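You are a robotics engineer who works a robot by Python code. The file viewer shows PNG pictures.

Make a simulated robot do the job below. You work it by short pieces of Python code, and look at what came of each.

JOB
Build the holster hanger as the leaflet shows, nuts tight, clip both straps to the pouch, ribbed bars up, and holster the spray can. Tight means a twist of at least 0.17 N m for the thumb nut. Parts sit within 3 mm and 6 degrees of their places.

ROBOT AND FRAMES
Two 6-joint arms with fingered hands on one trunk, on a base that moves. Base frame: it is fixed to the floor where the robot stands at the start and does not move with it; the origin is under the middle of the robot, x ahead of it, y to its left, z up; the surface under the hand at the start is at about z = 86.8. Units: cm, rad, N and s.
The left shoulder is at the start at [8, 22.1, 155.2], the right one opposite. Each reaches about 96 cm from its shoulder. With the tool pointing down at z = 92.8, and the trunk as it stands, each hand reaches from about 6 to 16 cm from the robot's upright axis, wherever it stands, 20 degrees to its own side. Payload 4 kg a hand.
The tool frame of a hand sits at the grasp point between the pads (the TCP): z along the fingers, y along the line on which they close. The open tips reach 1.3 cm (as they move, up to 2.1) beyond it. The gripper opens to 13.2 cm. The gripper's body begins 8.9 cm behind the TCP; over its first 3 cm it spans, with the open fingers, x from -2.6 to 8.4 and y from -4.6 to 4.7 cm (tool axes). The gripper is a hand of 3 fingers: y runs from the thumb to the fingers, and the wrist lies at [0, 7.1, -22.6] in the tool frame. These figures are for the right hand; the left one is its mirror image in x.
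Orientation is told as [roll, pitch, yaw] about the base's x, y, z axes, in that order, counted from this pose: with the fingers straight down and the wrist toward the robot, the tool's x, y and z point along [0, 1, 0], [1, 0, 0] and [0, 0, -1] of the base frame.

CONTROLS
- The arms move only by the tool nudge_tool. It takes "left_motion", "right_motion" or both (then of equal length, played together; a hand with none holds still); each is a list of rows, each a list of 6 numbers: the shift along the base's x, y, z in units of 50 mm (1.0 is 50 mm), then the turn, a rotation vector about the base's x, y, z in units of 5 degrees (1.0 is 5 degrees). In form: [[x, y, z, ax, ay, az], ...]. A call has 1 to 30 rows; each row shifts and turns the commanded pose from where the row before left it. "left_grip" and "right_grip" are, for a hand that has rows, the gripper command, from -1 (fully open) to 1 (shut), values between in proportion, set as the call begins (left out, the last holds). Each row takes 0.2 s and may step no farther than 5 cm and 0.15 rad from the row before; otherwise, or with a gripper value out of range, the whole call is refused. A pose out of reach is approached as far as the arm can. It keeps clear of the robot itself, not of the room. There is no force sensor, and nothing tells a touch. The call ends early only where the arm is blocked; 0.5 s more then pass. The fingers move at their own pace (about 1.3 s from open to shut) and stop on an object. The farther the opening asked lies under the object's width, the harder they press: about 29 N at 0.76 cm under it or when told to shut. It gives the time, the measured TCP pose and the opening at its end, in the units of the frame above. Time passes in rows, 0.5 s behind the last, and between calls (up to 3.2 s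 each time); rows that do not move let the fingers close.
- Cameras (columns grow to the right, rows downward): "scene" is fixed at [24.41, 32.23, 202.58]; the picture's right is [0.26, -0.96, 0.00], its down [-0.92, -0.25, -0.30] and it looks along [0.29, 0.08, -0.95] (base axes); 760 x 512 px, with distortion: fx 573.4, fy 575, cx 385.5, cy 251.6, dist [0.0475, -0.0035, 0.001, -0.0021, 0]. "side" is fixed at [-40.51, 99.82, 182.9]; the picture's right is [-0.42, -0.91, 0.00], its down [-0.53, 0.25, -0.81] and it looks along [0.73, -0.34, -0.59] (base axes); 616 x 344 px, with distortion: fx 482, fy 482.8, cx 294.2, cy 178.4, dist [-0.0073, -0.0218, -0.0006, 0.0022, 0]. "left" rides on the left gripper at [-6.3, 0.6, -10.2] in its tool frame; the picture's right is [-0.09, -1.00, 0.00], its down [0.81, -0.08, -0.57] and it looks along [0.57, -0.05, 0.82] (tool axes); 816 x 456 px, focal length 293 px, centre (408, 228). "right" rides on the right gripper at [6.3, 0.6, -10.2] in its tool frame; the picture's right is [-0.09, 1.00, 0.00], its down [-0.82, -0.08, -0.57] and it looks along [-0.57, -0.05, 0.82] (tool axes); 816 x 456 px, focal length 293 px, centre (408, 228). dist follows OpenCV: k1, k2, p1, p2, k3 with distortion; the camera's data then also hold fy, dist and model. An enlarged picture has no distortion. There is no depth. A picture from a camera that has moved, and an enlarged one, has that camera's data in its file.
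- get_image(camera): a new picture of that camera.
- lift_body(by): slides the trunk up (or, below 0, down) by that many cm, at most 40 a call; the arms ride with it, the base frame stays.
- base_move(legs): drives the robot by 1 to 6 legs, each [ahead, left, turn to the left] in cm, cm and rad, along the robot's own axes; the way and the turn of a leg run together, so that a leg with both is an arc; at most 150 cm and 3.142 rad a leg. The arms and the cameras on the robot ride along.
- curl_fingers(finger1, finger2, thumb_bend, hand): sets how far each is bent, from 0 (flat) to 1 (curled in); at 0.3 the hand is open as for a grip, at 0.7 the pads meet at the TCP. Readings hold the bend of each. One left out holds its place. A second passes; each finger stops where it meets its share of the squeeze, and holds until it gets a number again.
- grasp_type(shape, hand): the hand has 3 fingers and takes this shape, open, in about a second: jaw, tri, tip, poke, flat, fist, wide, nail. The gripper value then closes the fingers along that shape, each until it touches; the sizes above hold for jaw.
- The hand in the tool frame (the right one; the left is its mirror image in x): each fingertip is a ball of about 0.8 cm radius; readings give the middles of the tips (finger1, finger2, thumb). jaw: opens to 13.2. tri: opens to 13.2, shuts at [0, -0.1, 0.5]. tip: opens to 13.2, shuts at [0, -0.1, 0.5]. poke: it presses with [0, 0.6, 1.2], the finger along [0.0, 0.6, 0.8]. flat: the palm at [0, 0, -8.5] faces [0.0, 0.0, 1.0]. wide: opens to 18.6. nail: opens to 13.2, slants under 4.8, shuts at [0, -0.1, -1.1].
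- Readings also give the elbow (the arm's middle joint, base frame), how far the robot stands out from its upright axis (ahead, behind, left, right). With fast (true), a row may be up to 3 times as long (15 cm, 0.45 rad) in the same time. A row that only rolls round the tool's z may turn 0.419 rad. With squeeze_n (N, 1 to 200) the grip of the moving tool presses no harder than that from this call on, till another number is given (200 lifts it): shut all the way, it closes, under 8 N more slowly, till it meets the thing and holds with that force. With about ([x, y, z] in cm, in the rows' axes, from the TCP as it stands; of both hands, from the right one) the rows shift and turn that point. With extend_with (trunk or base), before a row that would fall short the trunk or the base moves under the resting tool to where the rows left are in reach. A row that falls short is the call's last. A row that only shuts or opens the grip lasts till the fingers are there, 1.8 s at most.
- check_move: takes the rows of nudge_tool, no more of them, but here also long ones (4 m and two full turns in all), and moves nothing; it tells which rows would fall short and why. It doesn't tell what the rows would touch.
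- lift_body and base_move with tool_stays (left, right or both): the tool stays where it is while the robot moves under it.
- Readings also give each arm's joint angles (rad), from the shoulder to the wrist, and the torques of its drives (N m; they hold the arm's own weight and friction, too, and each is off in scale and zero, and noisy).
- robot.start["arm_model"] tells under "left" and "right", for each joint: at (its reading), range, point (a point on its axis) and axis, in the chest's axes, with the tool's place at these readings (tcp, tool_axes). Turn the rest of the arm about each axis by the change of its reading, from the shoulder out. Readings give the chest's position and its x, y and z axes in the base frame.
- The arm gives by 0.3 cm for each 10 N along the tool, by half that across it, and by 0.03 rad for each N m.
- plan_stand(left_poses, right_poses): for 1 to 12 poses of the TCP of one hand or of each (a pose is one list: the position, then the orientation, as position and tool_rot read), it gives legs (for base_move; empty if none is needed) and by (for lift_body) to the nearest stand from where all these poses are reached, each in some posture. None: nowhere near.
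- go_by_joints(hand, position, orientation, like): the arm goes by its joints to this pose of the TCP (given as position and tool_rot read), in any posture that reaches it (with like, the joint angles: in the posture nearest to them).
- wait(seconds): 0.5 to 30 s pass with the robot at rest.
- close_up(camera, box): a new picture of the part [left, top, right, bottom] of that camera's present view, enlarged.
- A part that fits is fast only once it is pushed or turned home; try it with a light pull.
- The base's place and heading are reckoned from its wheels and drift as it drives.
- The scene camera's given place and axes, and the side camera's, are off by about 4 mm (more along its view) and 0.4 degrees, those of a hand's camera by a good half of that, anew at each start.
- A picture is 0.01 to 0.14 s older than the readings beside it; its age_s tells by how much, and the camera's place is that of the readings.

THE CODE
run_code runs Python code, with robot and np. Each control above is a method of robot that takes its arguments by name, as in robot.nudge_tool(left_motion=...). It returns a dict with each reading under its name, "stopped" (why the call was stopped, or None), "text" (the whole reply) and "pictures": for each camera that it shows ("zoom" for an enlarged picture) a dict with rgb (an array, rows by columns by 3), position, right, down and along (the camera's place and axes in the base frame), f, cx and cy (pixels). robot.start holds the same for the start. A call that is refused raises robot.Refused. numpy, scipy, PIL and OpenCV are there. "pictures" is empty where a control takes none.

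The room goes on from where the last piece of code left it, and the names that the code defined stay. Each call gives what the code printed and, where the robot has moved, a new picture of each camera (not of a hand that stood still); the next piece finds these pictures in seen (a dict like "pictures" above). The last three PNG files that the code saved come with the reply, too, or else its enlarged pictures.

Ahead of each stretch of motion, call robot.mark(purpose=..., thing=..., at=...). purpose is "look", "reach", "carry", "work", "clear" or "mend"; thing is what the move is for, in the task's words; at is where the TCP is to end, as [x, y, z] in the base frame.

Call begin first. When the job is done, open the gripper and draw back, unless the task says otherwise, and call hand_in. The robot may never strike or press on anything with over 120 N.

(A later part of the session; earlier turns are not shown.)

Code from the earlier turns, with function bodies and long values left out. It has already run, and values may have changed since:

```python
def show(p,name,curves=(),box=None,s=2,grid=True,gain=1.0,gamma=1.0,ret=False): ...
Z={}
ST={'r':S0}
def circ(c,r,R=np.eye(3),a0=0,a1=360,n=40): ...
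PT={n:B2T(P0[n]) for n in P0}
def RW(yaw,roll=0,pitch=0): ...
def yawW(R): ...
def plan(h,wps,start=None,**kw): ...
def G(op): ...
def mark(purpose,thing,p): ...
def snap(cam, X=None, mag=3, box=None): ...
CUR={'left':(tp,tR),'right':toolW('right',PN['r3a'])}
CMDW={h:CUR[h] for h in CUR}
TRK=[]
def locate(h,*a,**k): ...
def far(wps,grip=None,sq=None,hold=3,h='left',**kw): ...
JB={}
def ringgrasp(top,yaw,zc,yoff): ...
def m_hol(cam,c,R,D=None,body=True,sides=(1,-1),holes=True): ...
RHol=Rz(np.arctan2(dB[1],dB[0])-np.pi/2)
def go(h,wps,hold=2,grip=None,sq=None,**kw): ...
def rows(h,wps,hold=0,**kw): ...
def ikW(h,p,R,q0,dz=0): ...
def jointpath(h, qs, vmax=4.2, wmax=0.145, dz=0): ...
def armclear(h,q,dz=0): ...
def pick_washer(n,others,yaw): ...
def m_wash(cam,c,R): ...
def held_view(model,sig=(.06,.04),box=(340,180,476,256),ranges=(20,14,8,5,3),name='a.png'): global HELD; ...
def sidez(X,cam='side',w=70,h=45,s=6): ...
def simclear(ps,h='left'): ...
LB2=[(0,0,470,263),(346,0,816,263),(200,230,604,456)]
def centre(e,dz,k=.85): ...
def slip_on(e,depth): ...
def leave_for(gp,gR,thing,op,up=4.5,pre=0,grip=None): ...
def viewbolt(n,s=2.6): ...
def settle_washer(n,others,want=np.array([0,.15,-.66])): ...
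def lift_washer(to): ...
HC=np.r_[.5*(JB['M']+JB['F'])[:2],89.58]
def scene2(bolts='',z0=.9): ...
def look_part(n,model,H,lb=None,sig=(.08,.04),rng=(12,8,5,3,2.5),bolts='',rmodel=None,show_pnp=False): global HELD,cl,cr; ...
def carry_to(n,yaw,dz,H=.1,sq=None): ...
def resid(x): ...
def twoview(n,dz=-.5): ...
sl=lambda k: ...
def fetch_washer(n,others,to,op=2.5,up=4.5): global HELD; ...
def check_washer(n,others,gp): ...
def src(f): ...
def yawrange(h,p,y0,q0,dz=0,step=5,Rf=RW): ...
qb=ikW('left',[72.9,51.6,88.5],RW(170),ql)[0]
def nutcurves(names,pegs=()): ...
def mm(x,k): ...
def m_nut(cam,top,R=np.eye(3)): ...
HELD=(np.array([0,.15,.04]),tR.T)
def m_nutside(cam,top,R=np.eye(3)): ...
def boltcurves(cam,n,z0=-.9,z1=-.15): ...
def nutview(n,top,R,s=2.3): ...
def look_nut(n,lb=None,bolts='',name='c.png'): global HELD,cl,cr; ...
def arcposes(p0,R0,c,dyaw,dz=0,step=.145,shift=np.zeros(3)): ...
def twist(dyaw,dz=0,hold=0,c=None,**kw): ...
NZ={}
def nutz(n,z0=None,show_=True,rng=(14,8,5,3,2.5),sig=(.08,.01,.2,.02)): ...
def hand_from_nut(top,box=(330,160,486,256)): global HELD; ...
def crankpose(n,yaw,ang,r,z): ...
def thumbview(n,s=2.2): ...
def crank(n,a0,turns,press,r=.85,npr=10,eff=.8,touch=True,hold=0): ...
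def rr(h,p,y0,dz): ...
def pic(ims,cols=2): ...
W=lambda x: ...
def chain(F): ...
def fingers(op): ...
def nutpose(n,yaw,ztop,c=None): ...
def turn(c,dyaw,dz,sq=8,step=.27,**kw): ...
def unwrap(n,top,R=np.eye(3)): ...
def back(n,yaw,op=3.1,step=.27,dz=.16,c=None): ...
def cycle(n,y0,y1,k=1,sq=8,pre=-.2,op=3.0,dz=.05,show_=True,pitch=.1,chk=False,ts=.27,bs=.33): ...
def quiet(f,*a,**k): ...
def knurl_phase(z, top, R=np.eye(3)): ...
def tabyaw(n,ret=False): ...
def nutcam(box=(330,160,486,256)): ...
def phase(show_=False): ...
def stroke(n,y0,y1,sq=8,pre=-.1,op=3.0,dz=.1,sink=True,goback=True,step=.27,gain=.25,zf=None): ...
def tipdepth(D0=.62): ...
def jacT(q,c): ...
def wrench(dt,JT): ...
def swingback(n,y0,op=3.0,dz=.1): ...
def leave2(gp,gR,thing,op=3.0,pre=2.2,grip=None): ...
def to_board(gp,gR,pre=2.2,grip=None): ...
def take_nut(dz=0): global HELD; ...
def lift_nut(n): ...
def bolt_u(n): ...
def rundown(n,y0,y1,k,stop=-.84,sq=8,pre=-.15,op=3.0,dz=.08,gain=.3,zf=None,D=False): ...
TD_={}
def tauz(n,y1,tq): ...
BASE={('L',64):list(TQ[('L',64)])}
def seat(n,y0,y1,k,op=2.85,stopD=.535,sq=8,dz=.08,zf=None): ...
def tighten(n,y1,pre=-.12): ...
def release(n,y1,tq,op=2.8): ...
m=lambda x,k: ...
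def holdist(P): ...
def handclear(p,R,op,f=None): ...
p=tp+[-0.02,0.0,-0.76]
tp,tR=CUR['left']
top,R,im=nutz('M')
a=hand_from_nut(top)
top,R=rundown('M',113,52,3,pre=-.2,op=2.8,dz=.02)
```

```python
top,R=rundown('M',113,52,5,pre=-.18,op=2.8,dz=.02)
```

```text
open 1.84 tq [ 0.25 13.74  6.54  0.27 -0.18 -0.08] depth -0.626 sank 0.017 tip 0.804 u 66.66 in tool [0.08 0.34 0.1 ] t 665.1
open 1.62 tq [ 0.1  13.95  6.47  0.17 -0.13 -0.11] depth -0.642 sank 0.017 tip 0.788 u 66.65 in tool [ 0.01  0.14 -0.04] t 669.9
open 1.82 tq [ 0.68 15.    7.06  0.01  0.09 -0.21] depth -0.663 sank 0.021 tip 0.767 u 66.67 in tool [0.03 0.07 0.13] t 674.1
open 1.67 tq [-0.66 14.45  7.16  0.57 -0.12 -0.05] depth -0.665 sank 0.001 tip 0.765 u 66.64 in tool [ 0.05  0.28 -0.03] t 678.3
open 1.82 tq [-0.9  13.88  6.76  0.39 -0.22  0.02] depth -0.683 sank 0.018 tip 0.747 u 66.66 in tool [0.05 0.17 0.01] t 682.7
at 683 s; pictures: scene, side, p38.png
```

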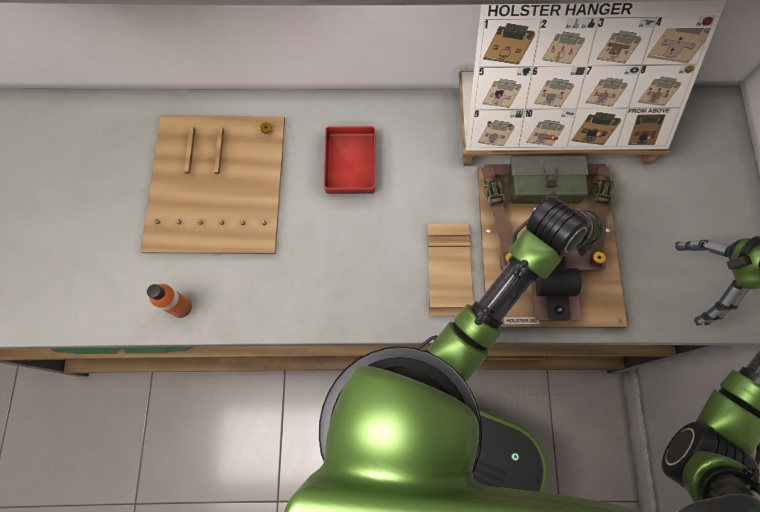

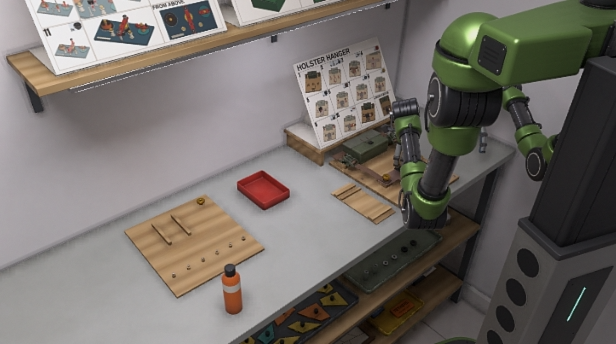

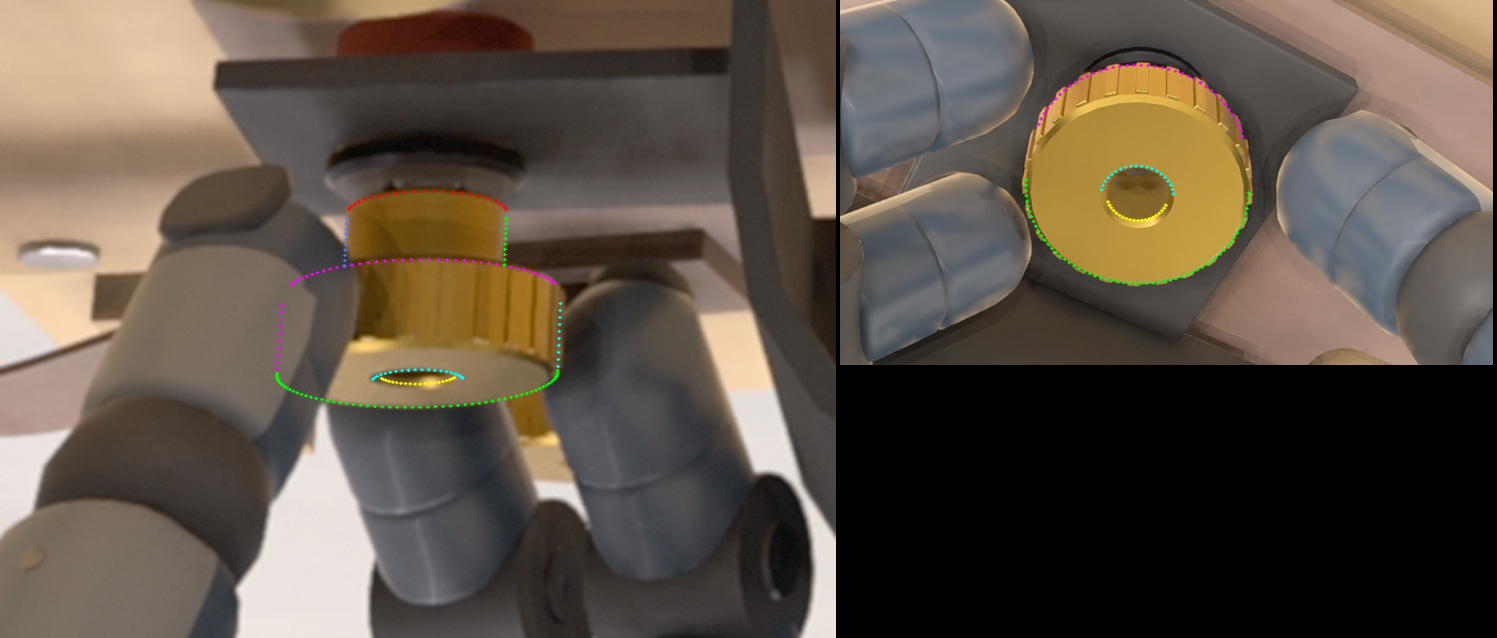

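```python
JB['M'][0]=66.67;TQ={}
top,R=rundown('M',112,53,14,stop=-.885,pre=-.14,op=2.75,dz=.03)
D,b=tipdepth(.6);print('tip depth',D);pic([b])
```

```text
open 1.64 tq [ 0.21 15.19  7.31  0.43  0.11 -0.09] depth -0.689 sank 0.006 tip 0.741 u 66.67 in tool [-0.09  0.07  0.09] t 687.1
open 1.94 tq [-0.25 16.13  7.78  0.51  0.3  -0.26] depth -0.720 sank 0.031 tip 0.710 u 66.67 in tool [-0.04  0.25  0.08] t 691.5
open 1.57 tq [-0.54 14.35  6.89  0.49  0.12 -0.01] depth -0.728 sank 0.008 tip 0.702 u 66.66 in tool [-0.01  0.17  0.05] t 696.1
open 1.57 tq [-0.7  15.44  7.58  0.45 -0.01 -0.08] depth -0.757 sank 0.029 tip 0.673 u 66.67 in tool [-0.04  0.21  0.17] t 700.7
open 1.74 tq [-0.48 15.26  7.14  0.33  0.24 -0.12] depth -0.763 sank 0.006 tip 0.667 u 66.66 in tool [0.01 0.08 0.13] t 705.2
open 1.90 tq [ 0.19 14.57  7.29  0.41  0.07 -0.05] depth -0.767 sank 0.004 tip 0.663 u 66.65 in tool [-0.03  0.19  0.26] t 709.4
open 1.85 tq [ 0.49 15.15  7.11  0.14  0.21 -0.26] depth -0.797 sank 0.029 tip 0.633 u 66.67 in tool [-0.05  0.22  0.21] t 713.5
open 1.88 tq [ 0.55 14.95  7.08  0.23  0.32 -0.24] depth -0.815 sank 0.019 tip 0.615 u 66.71 in tool [0.02 0.14 0.11] t 717.9
open 1.84 tq [-0.03 14.75  7.14  0.35 -0.01 -0.09] depth -0.830 sank 0.015 tip 0.600 u 66.67 in tool [-0.06  0.19  0.13] t 722.1
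open 2.00 tq [ 0.41 16.06  7.88  0.35  0.33 -0.28] depth -0.838 sank 0.007 tip 0.592 u 66.64 in tool [-0.02  0.13  0.07] t 726.4
open 1.84 tq [-0.66 14.79  7.62  0.32  0.35 -0.12] depth -0.858 sank 0.020 tip 0.572 u 66.65 in tool [-0.02  0.11  0.18] t 730.9
open 1.67 tq [-0.09 15.75  7.37  0.28  0.42 -0.26] depth -0.868 sank 0.010 tip 0.562 u 66.70 in tool [-0.08  0.27  0.15] t 734.9
open 1.79 tq [ 1.09 15.69  7.49 -0.02  0.3  -0.32] depth -0.880 sank 0.012 tip 0.550 u 66.66 in tool [0.07 0.16 0.16] t 739.2
open 1.62 tq [ 0.01 15.02  7.38  0.23 -0.17 -0.06] depth -0.886 sank 0.006 tip 0.544 u 66.65 in tool [0.01 0.1  0.21] t 743.2
tip depth 0.5567397884055905
at 743 s; pictures: scene, side, p39.png, p40.png
```

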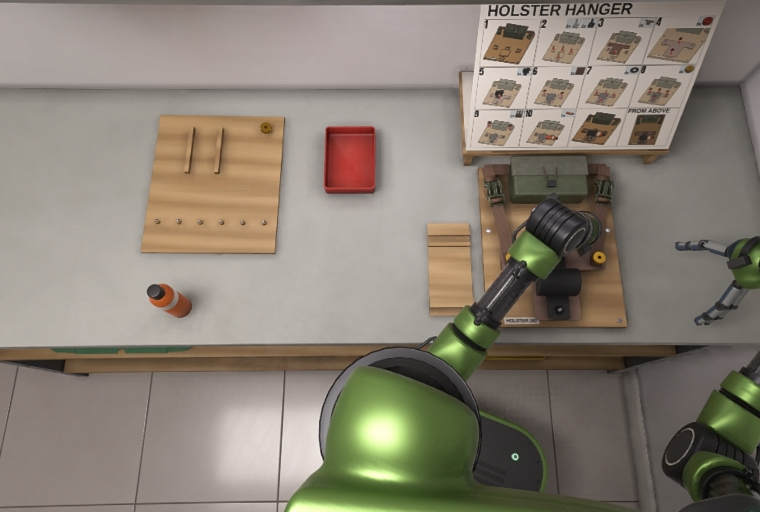

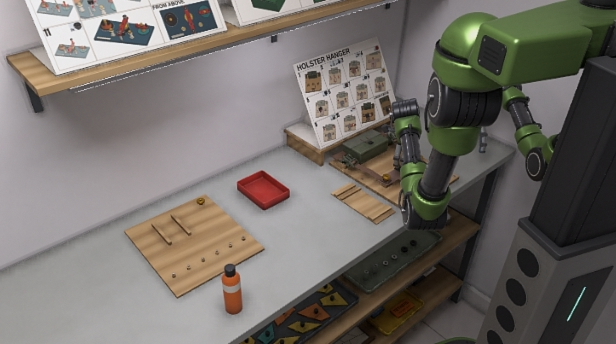

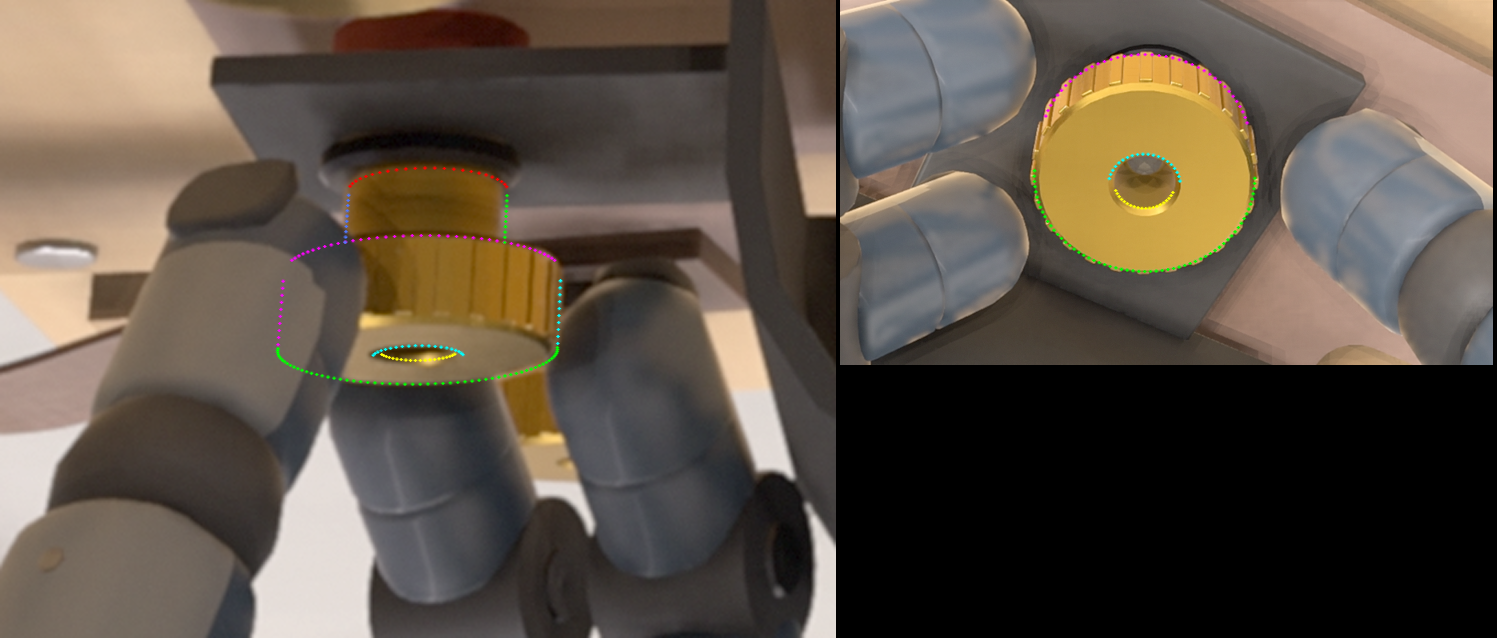

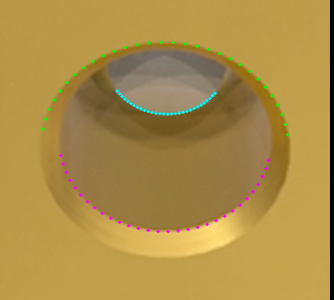

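```python
BASE[('M',53)]=list(TQ[('M',53)]);print([round(float(tauz('M',53,t)[5]),2) for t in TQ[('M',53)]])
TD_['M']=D
seat('M',111,53,7,op=2.75,stopD=.4,dz=-.06)
```

```text
[0.03, -0.07, 0.1, -0.02, 0.05, 0.05, -0.06, -0.0, -0.02, -0.05, 0.09, 0.0, -0.06, -0.04]
F [ 1.4 -0.2 -0.1] twist -0.05 depth -0.900 sank 0.014 tip 0.546 in tool [0.02 0.29 0.04] t 747.6
F [0.9 2.7 1.5] twist -0.08 depth -0.894 sank -0.007 tip 0.538 in tool [ 0.04  0.23 -0.07] t 752.2
F [1.2 0.5 1.7] twist -0.10 depth -0.900 sank 0.007 tip 0.530 in tool [-0.02  0.08  0.06] t 756.5
at 757 s; pictures: scene, side, p41.png
```

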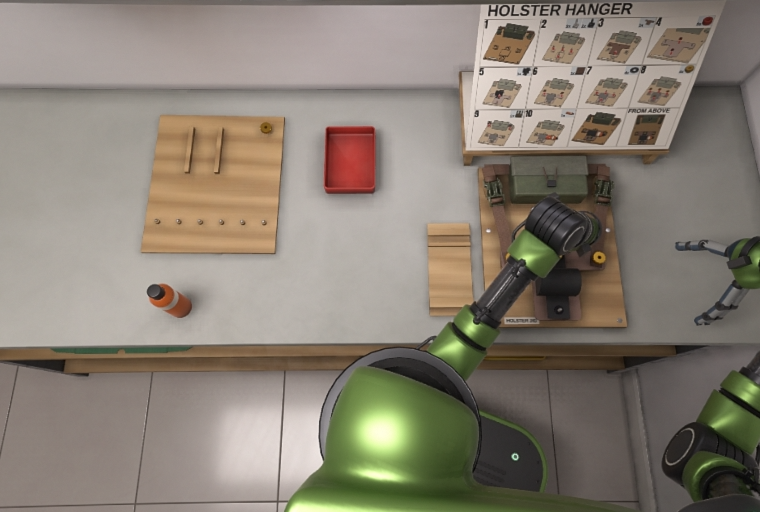

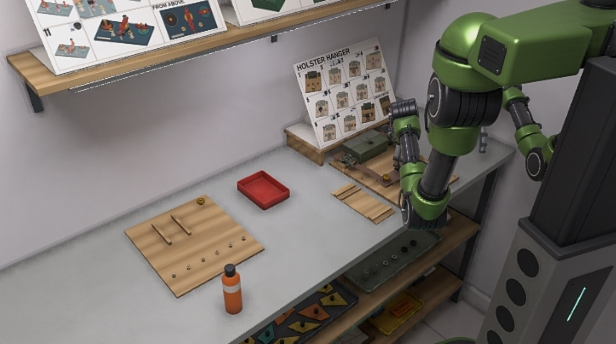

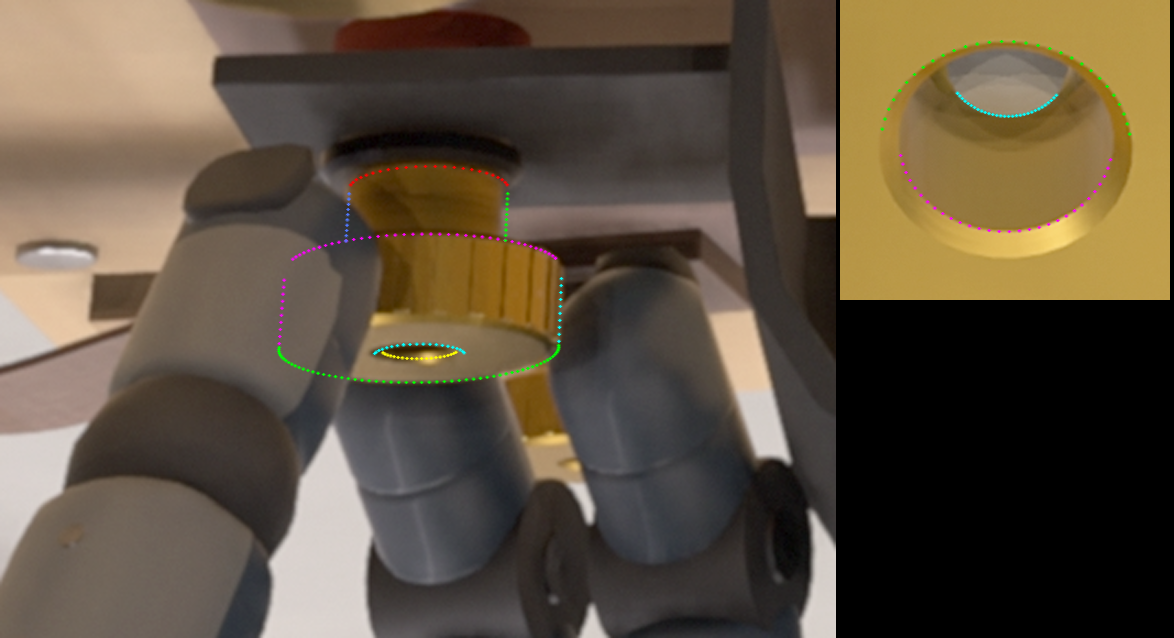

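```python
tq=tighten('M',53,pre=-.14);print(ST['r']['left_fingertips']);top,R,im=nutz('M');pic([im])
```

```text
tq [ 0.14 15.85  7.74  0.58  0.02 -0.21] F [-0.5  0.2  1.7] twist -0.13 hand -57.5 phase 13.6 > 14.6 tip 0.524 open 1.83 None 759.0
[[-1.22, 1.29, 0.47], [1.2, 1.41, 0.38], [0.02, -1.6, 0.28]]
fit ['101/204 med 0.71']
nut M top [66.638 -9.171 91.415] bottom-tip -0.915 tilt [ 1.9 -0.2]
at 759 s; pictures: scene, left, side, p42.png, p43.png
```

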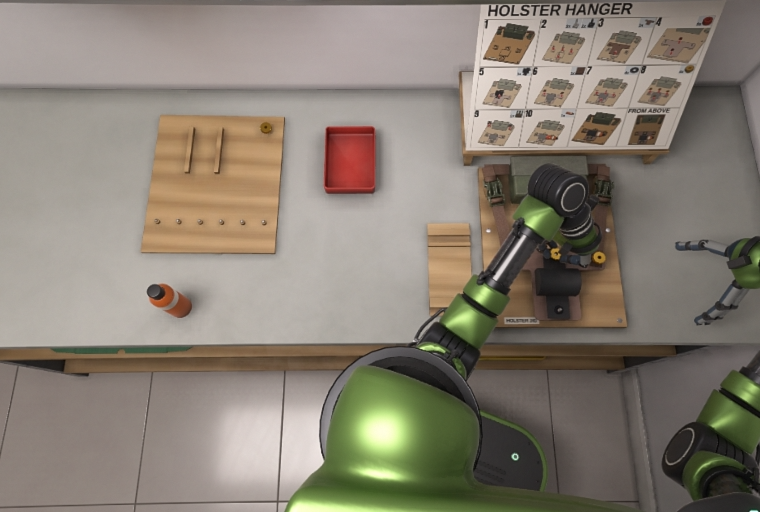

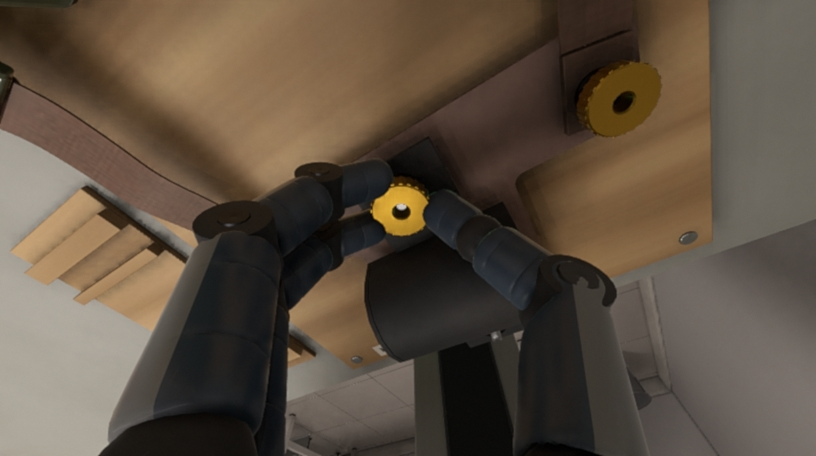

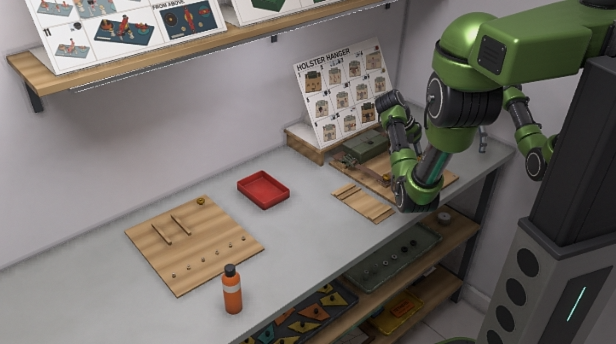

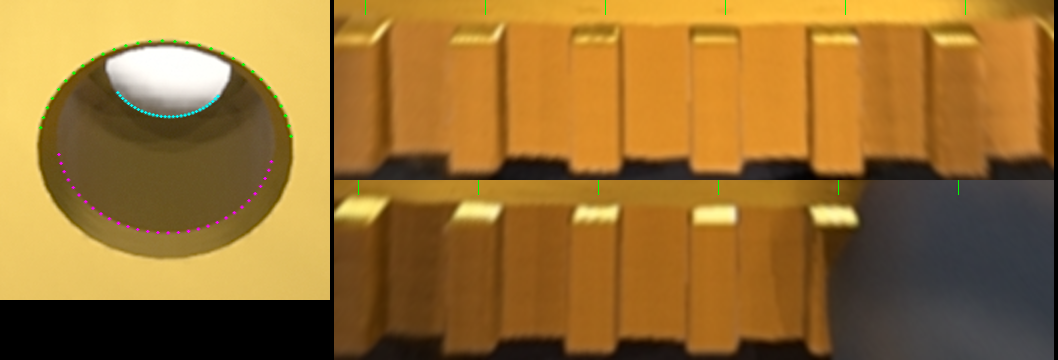

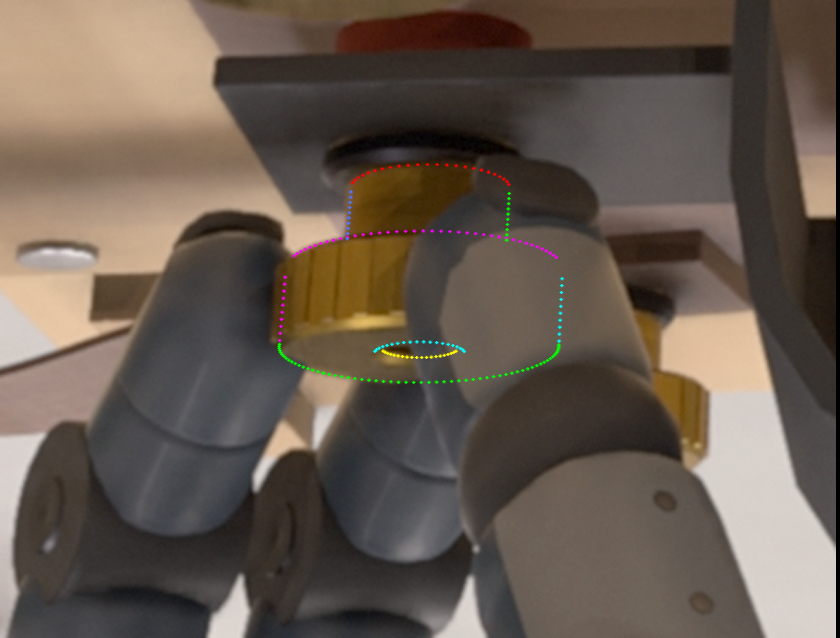

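```python
release('M',53,tq,op=2.7)
NZ['M']=91.42
swingback('M',110,op=2.75,dz=-.1)
top,R,im=nutz('M');a=hand_from_nut(top)
assert HELD[0][2]<.14
tq=tighten('M',53,pre=-.12);print(ST['r']['left_fingertips']);top,R,im=nutz('M');pic([im])
```

```text
twist released [ 0.23  0.68  1.28 -0.    0.01 -0.19]
fit ['120/204 med 0.41']
nut M top [66.719 -9.171 91.4  ] bottom-tip -0.930 tilt [ 1.1 -0.7]
fit ['103/140 med 0.33']
part at [66.702 -9.239 91.583] rot [-0.1 -0.6 -0. ] moved [-0.013  0.112  0.007]
nut in tool [-0.072  0.242 -0.009] tool [66.734 -9.423 91.393] vs CUR [ 0.013 -0.112 -0.007] vs cmd [0.159 0.066 0.157]
tq [ 0.51 15.86  7.39  0.15  0.42 -0.5 ] F [ 2.1 -0.4 -0.6] twist -0.20 hand -56.8 phase 0.8 > 9.9 tip 0.540 open 1.78 None 764.8
[[-1.24, 1.45, 0.52], [1.17, 1.42, 0.38], [0.04, -1.51, 0.32]]
fit ['111/204 med 0.61']
nut M top [66.681 -9.171 91.401] bottom-tip -0.929 tilt [ 1.7 -0.3]
at 765 s; pictures: scene, side, p44.png, p45.png
```

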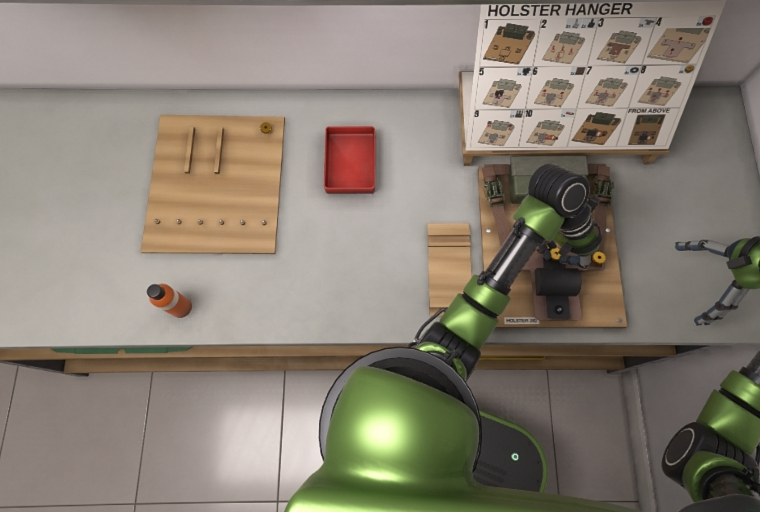

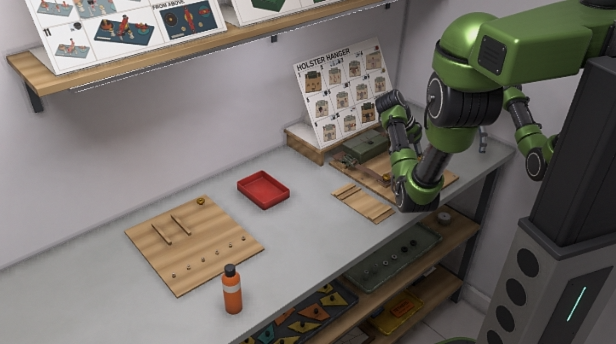

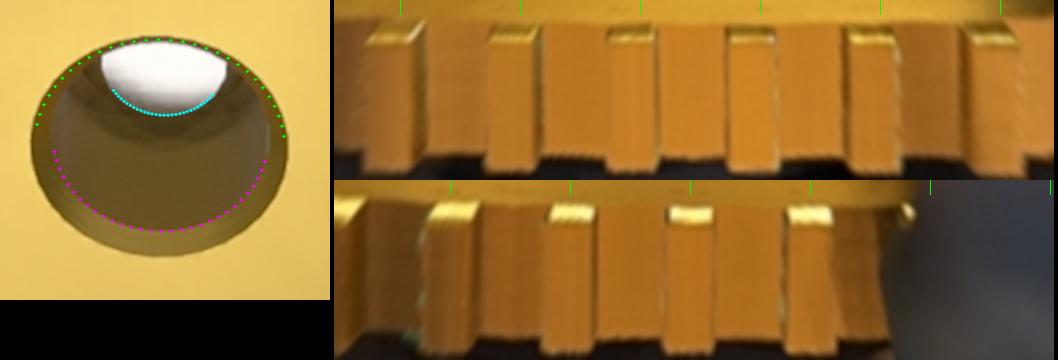

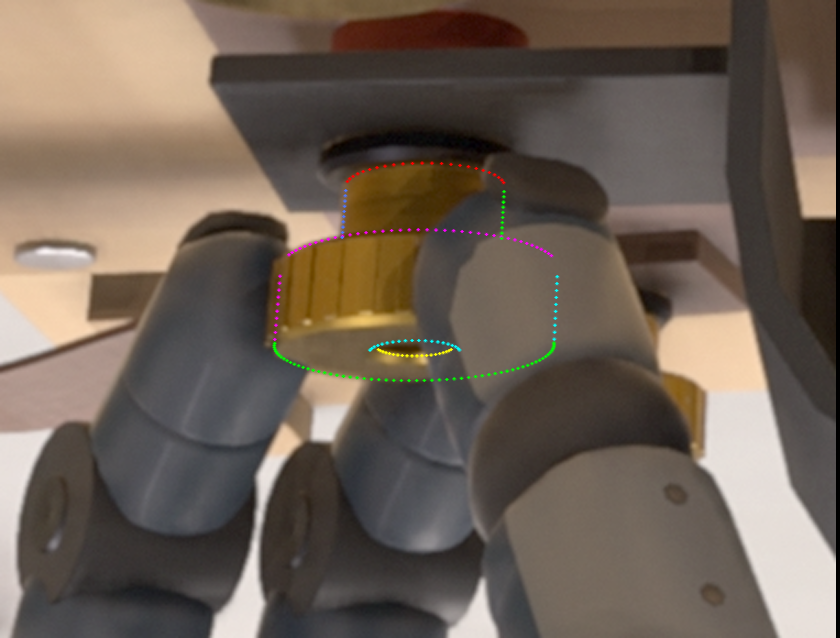

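```python
release('M',53,tq,op=2.7)
swingback('M',93,op=2.75,dz=-.1)
top,R,im=nutz('M');a=hand_from_nut(np.r_[66.69,-9.17,91.40])
assert HELD[0][2]<.14
tq=tighten('M',53,pre=-.1);print(ST['r']['left_fingertips']);top,R,im=nutz('M');pic([im])
```

```text
twist released [ 2.89  0.02 -0.92 -0.    0.01 -0.26]
fit ['90/204 med 0.72']
nut M top [66.658 -9.17  91.419] bottom-tip -0.911 tilt [ 0.7 -1.5]
fit ['97/140 med 0.24']
part at [66.539 -9.302 91.522] rot [-0.1 -0.3 -0. ] moved [-0.071 -0.036  0.031]
nut in tool [ 0.053  0.116 -0.051] tool [66.749 -9.283 91.349] vs CUR [ 0.071  0.036 -0.032] vs cmd [0.231 0.102 0.125]
tq [-0.06 14.59  7.16  0.46 -0.13 -0.28] F [-0.6  0.4 -0.3] twist -0.25 hand -39.8 phase 12.3 > 11.4 tip 0.516 open 1.71 None 770.0
[[-1.07, 1.37, 0.46], [1.19, 1.47, 0.42], [-0.01, -1.56, 0.33]]
fit ['106/204 med 0.60']
nut M top [66.651 -9.17  91.402] bottom-tip -0.928 tilt [ 1.7 -0.9]
at 770 s; pictures: scene, side, p46.png, p47.png
```

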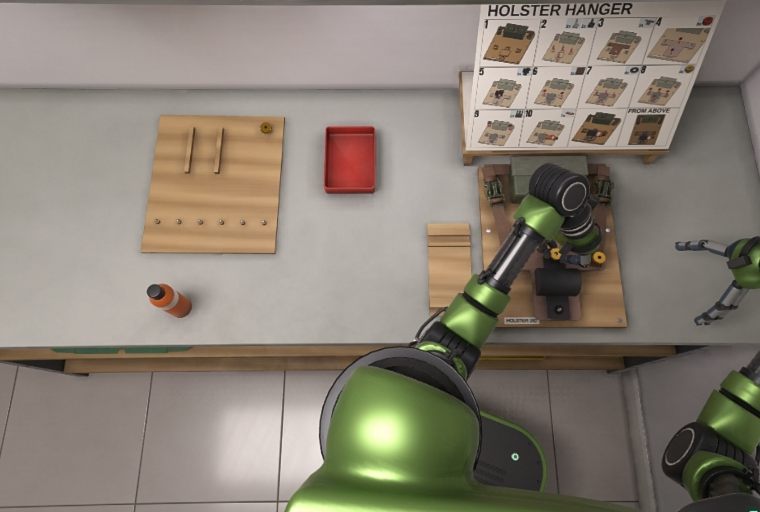

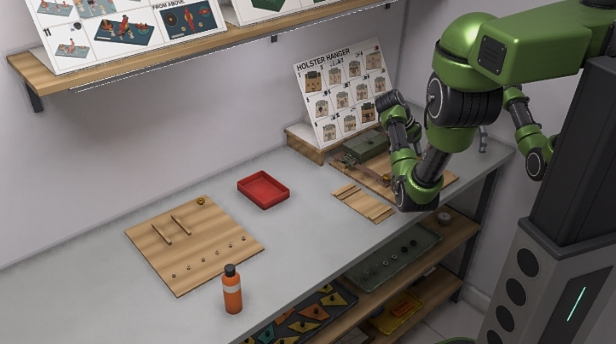

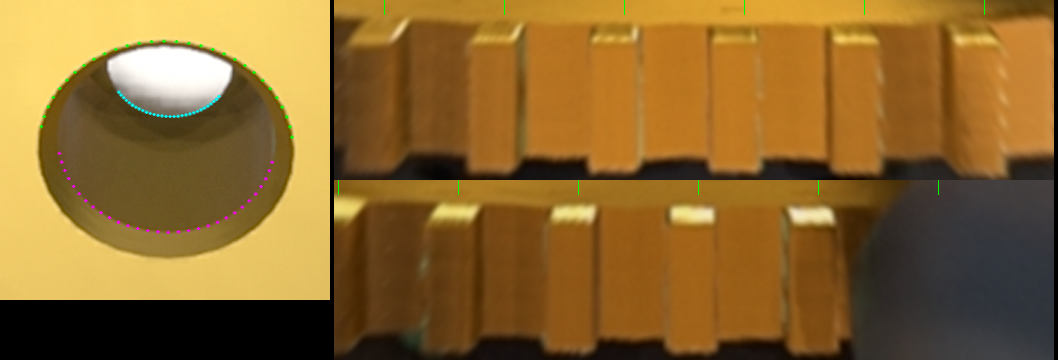

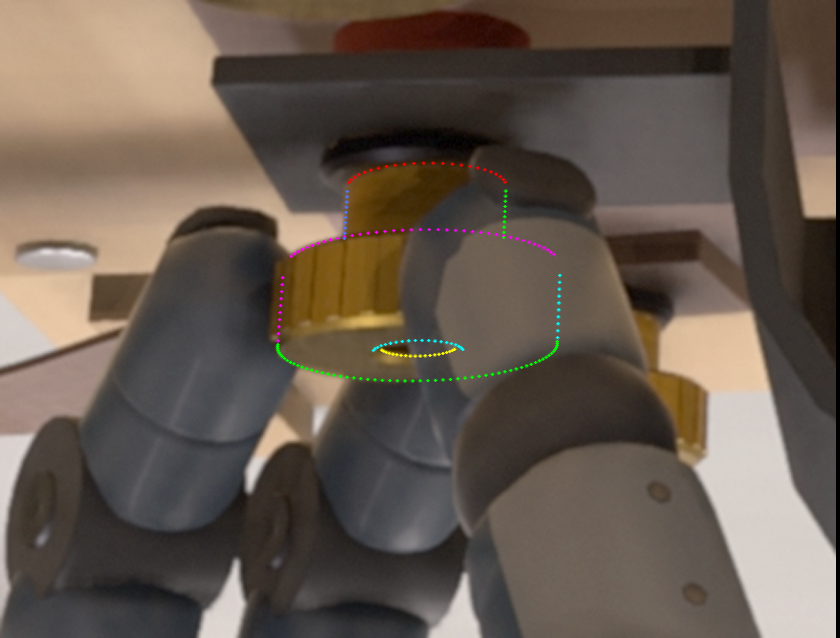

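```python
release('M',53,tq,op=2.7)
NUTS={'R':np.r_[JB['R'][:2],90.74],'L':np.r_[JB['L'][:2],90.70],'M':np.r_[JB['M'][:2],91.41]}
cl=locate('left',LB2,scene2('',1.7),mask=True,ranges=(14,10,7,5,3,2.5),name='c.png')[0];TRK.pop()
for y in(160,165,170,175,180):
    print(y,[ (lambda r:(r[0][3].round(2),round(r[2],2),round(r[1],4)))(ikW('left',np.r_[PT['n4'][:2],z],RW(y),qb)) for z in(88.4,90.6,94)])
```

```text
twist released [ 0.14  0.74 -0.94 -0.01  0.   -0.3 ]
fit ['42/404 med 0.43', '84/404 med 0.49', '60/404 med 0.47']
left pnp d [ 0.13  0.09 -0.01] [ 0.06 -0.03  0.31] sd [0.01 0.01 0.01] tool [66.627 -9.226 91.316] yaw 53.11 tilt [-0.35  0.13] vs CUR [-0.03  0.08  0.07]
   actual-cmd [0.2  0.18 0.19] [ 0.06  0.38 -0.1 ]
160 [(np.float64(0.35), np.float64(0.31), np.float64(0.0001)), (np.float64(0.55), np.float64(0.51), np.float64(0.0)), (np.float64(0.71), np.float64(0.67), np.float64(0.0))]
165 [(np.float64(0.46), np.float64(0.43), np.float64(0.0)), (np.float64(0.61), np.float64(0.57), np.float64(0.0)), (np.float64(0.75), np.float64(0.69), np.float64(0.0))]
170 [(np.float64(0.53), np.float64(0.5), np.float64(0.0001)), (np.float64(0.66), np.float64(0.62), np.float64(0.0)), (np.float64(0.79), np.float64(0.59), np.float64(0.0))]
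175 [(np.float64(0.58), np.float64(0.55), np.float64(0.0)), (np.float64(0.69), np.float64(0.54), np.float64(0.0)), (np.float64(0.82), np.float64(0.49), np.float64(0.0))]
180 [(np.float64(0.62), np.float64(0.46), np.float64(0.0)), (np.float64(0.73), np.float64(0.42), np.float64(0.0)), (np.float64(0.84), np.float64(0.38), np.float64(0.0))]
at 771 s; pictures: scene, left, side, c.png
```

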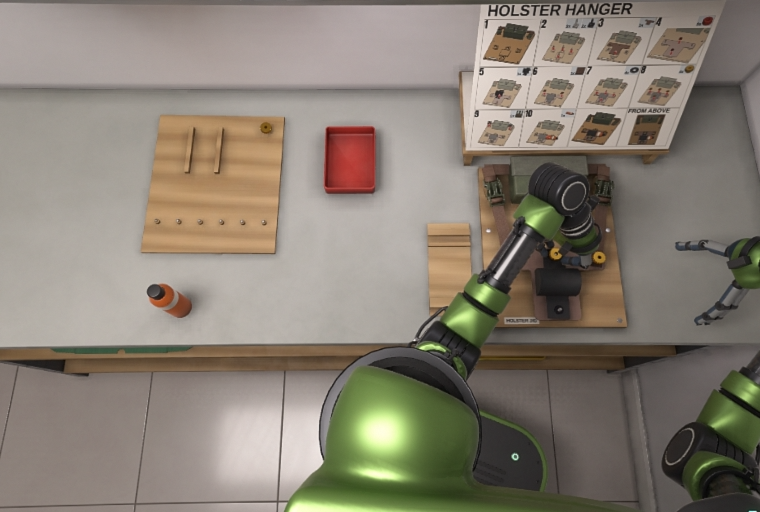

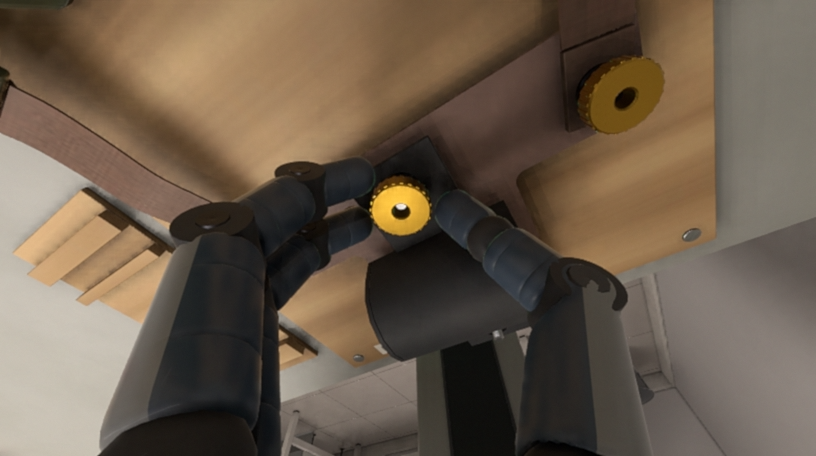

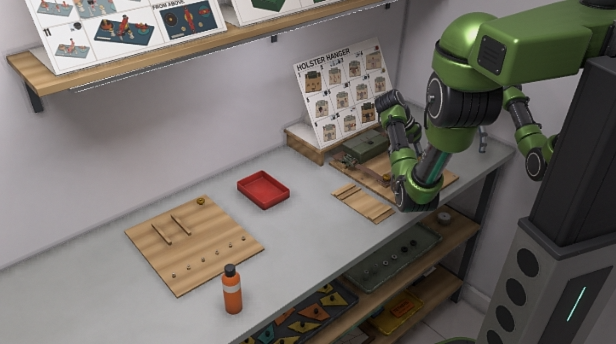

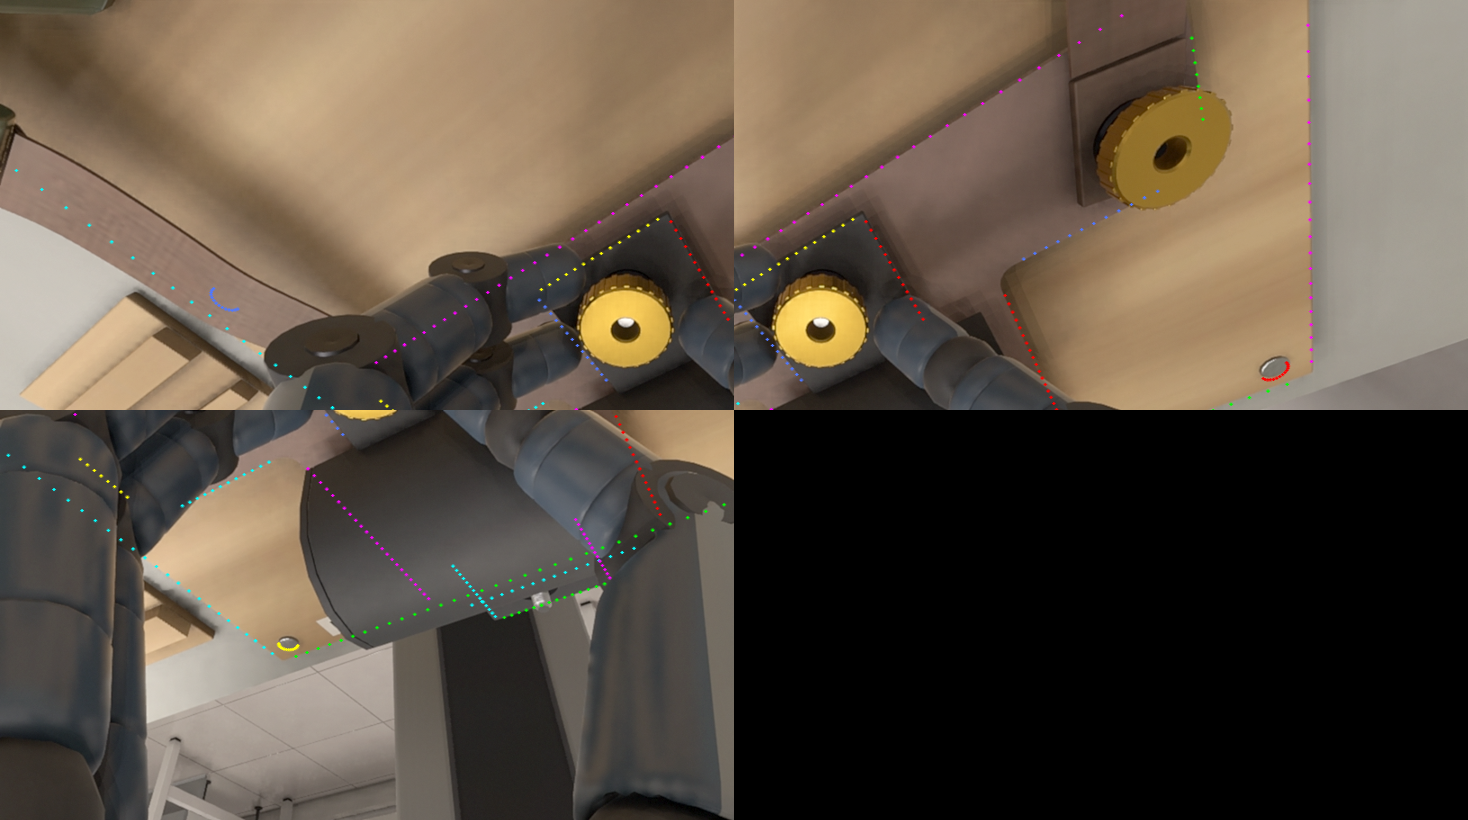

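```python
CMDW['left']=(CMDW['left'][0]+[0,-.35,0],CMDW['left'][1])
gp,gR=ringgrasp(PT['n4'],173,PT['n4'][2]-.38,.15)
tp,tR=CUR['left'];y0=yawW(tR)
mark('clear','thumb nut on the far holster bolt',tp+[0,1.5,4]);mark('reach','thumb nut',gp)
wps=[(tp+[.1,0,1.8],RW(y0+2)),(tp+[.6,1.5,4.2],RW(y0+16)),(np.array([72,12,96]),RW(108)),(np.array([85,35,96.5]),RW(150)),(gp+[-1.5,-3.5,5.2],RW(170)),(gp+[0,0,2.2],gR)]
ps,_=plan('left',wps);m_=simclear(ps);hc=[round(float(handclear(p,R,3.2)),2) for p,R in ps[:8]];print(hc);assert m_[0]>.03 and m_[1]>2
far(wps,grip=G(2.8),hold=2)
cl=locate('left',[(300,130,520,253)],nutcurves(['n4']),mask=True,ranges=(30,20,14,9,5,3,2.5),name='a.png')[0]
tp,tR=CUR['left'];print('off',tp-gp,'nut top in tool',tR.T@(PT['n4']-tp))
```

```text
min margin 0.12, can clearance 22.7, elbow z 102.6
[0.02, 0.61, 1.8, 3.01, 4.12, 5.39, 7.86, 9.0]
left at [97.55 52.08 90.67] yaw 173.0 off [ 0.02  0.18 -0.08] [ 0.41  0.   -0.15] open 2.72 t 777.5 chest z 139.44
fit ['108/140 med 0.68']
left pnp d [-0.04  0.22 -0.02] [-0.12  0.01 -0.01] sd [0.03 0.02 0.02] tool [97.459 52.175 90.596] yaw 172.95 tilt [-0.12  0.02] vs CUR [-0.09  0.09 -0.07]
   actual-cmd [0.13 0.81 0.04] [-0.16 -0.05 -0.31]
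off [0.065 0.217 2.171] nut top in tool [0.224 0.184 2.262]
at 778 s; pictures: scene, left, side, a.png
```

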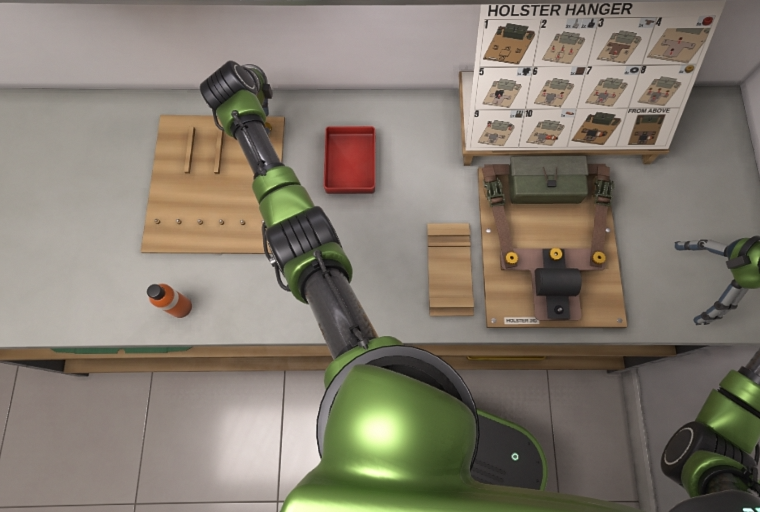

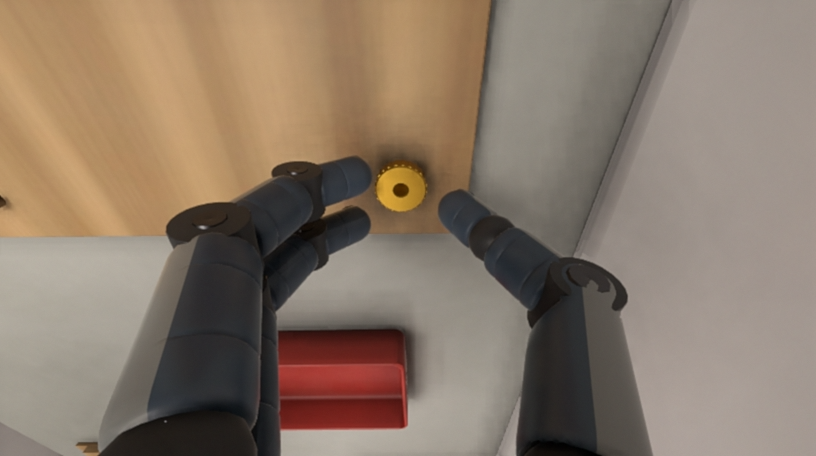

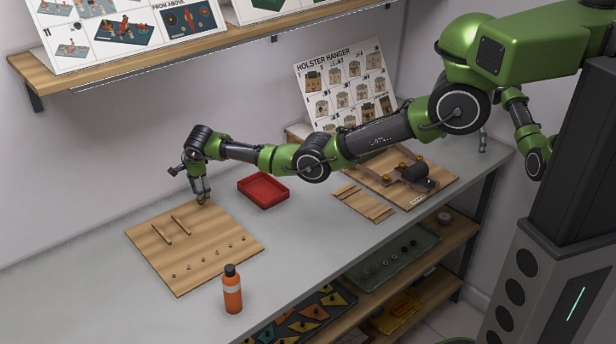

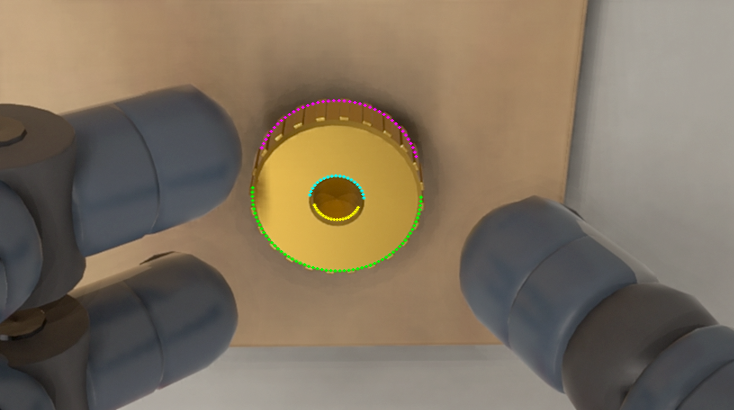

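```python
g2=gp+[0.0,.06,.03]
go('left',[(g2+[0,0,1.0],gR),(g2,gR)],hold=1,grip=G(3.1))
cl=locate('left',[(320,135,520,247)],nutcurves(['n4']),mask=True,ranges=(20,14,9,5,3,2.5),name='c.png')[0]
tp,tR=CUR['left'];print('off',tp-gp,'nut top in tool',tR.T@(PT['n4']-tp),ST['r']['left_fingertips'])
xF,imF=bolt_u('F')
sc=snap('scene',np.array([61,-9,90.]),6);Z['sc_nuts']=sc
cv=[c for n in 'RLM' for c in m_nut(sc,NUTS[n])]+[circ(JB['F'],.197)]+m_hol(sc,HC,RHol,holes=False)
pic([show(sc,None,cv,s=1.8,gamma=.6,grid=False),imF])
```

```text
left at [97.65 52.1  88.63] yaw 173.0 off [0.25 0.08 0.17] [ 0.22 -0.08  0.01] open 3.11 t 778.3 chest z 139.44
fit ['107/140 med 0.43']
left pnp d [-0.07  0.13 -0.16] [-0.19  0.07 -0.01] sd [0.02 0.02 0.02] tool [97.452 52.095 88.512] yaw 173.03 tilt [-0.12 -0.06] vs CUR [0.06 0.08 0.06]
   actual-cmd [0.19 0.88 0.1 ] [-0.23  0.07 -0.28]
off [0.058 0.137 0.087] nut top in tool [0.143 0.191 0.178] [[-1.18, 2.35, 0.44], [1.19, 2.43, 0.46], [-0.03, -2.55, 0.41]]
F seen at [-0.013  0.013]
at 778 s; pictures: scene, left, side, c.png, p48.png
```

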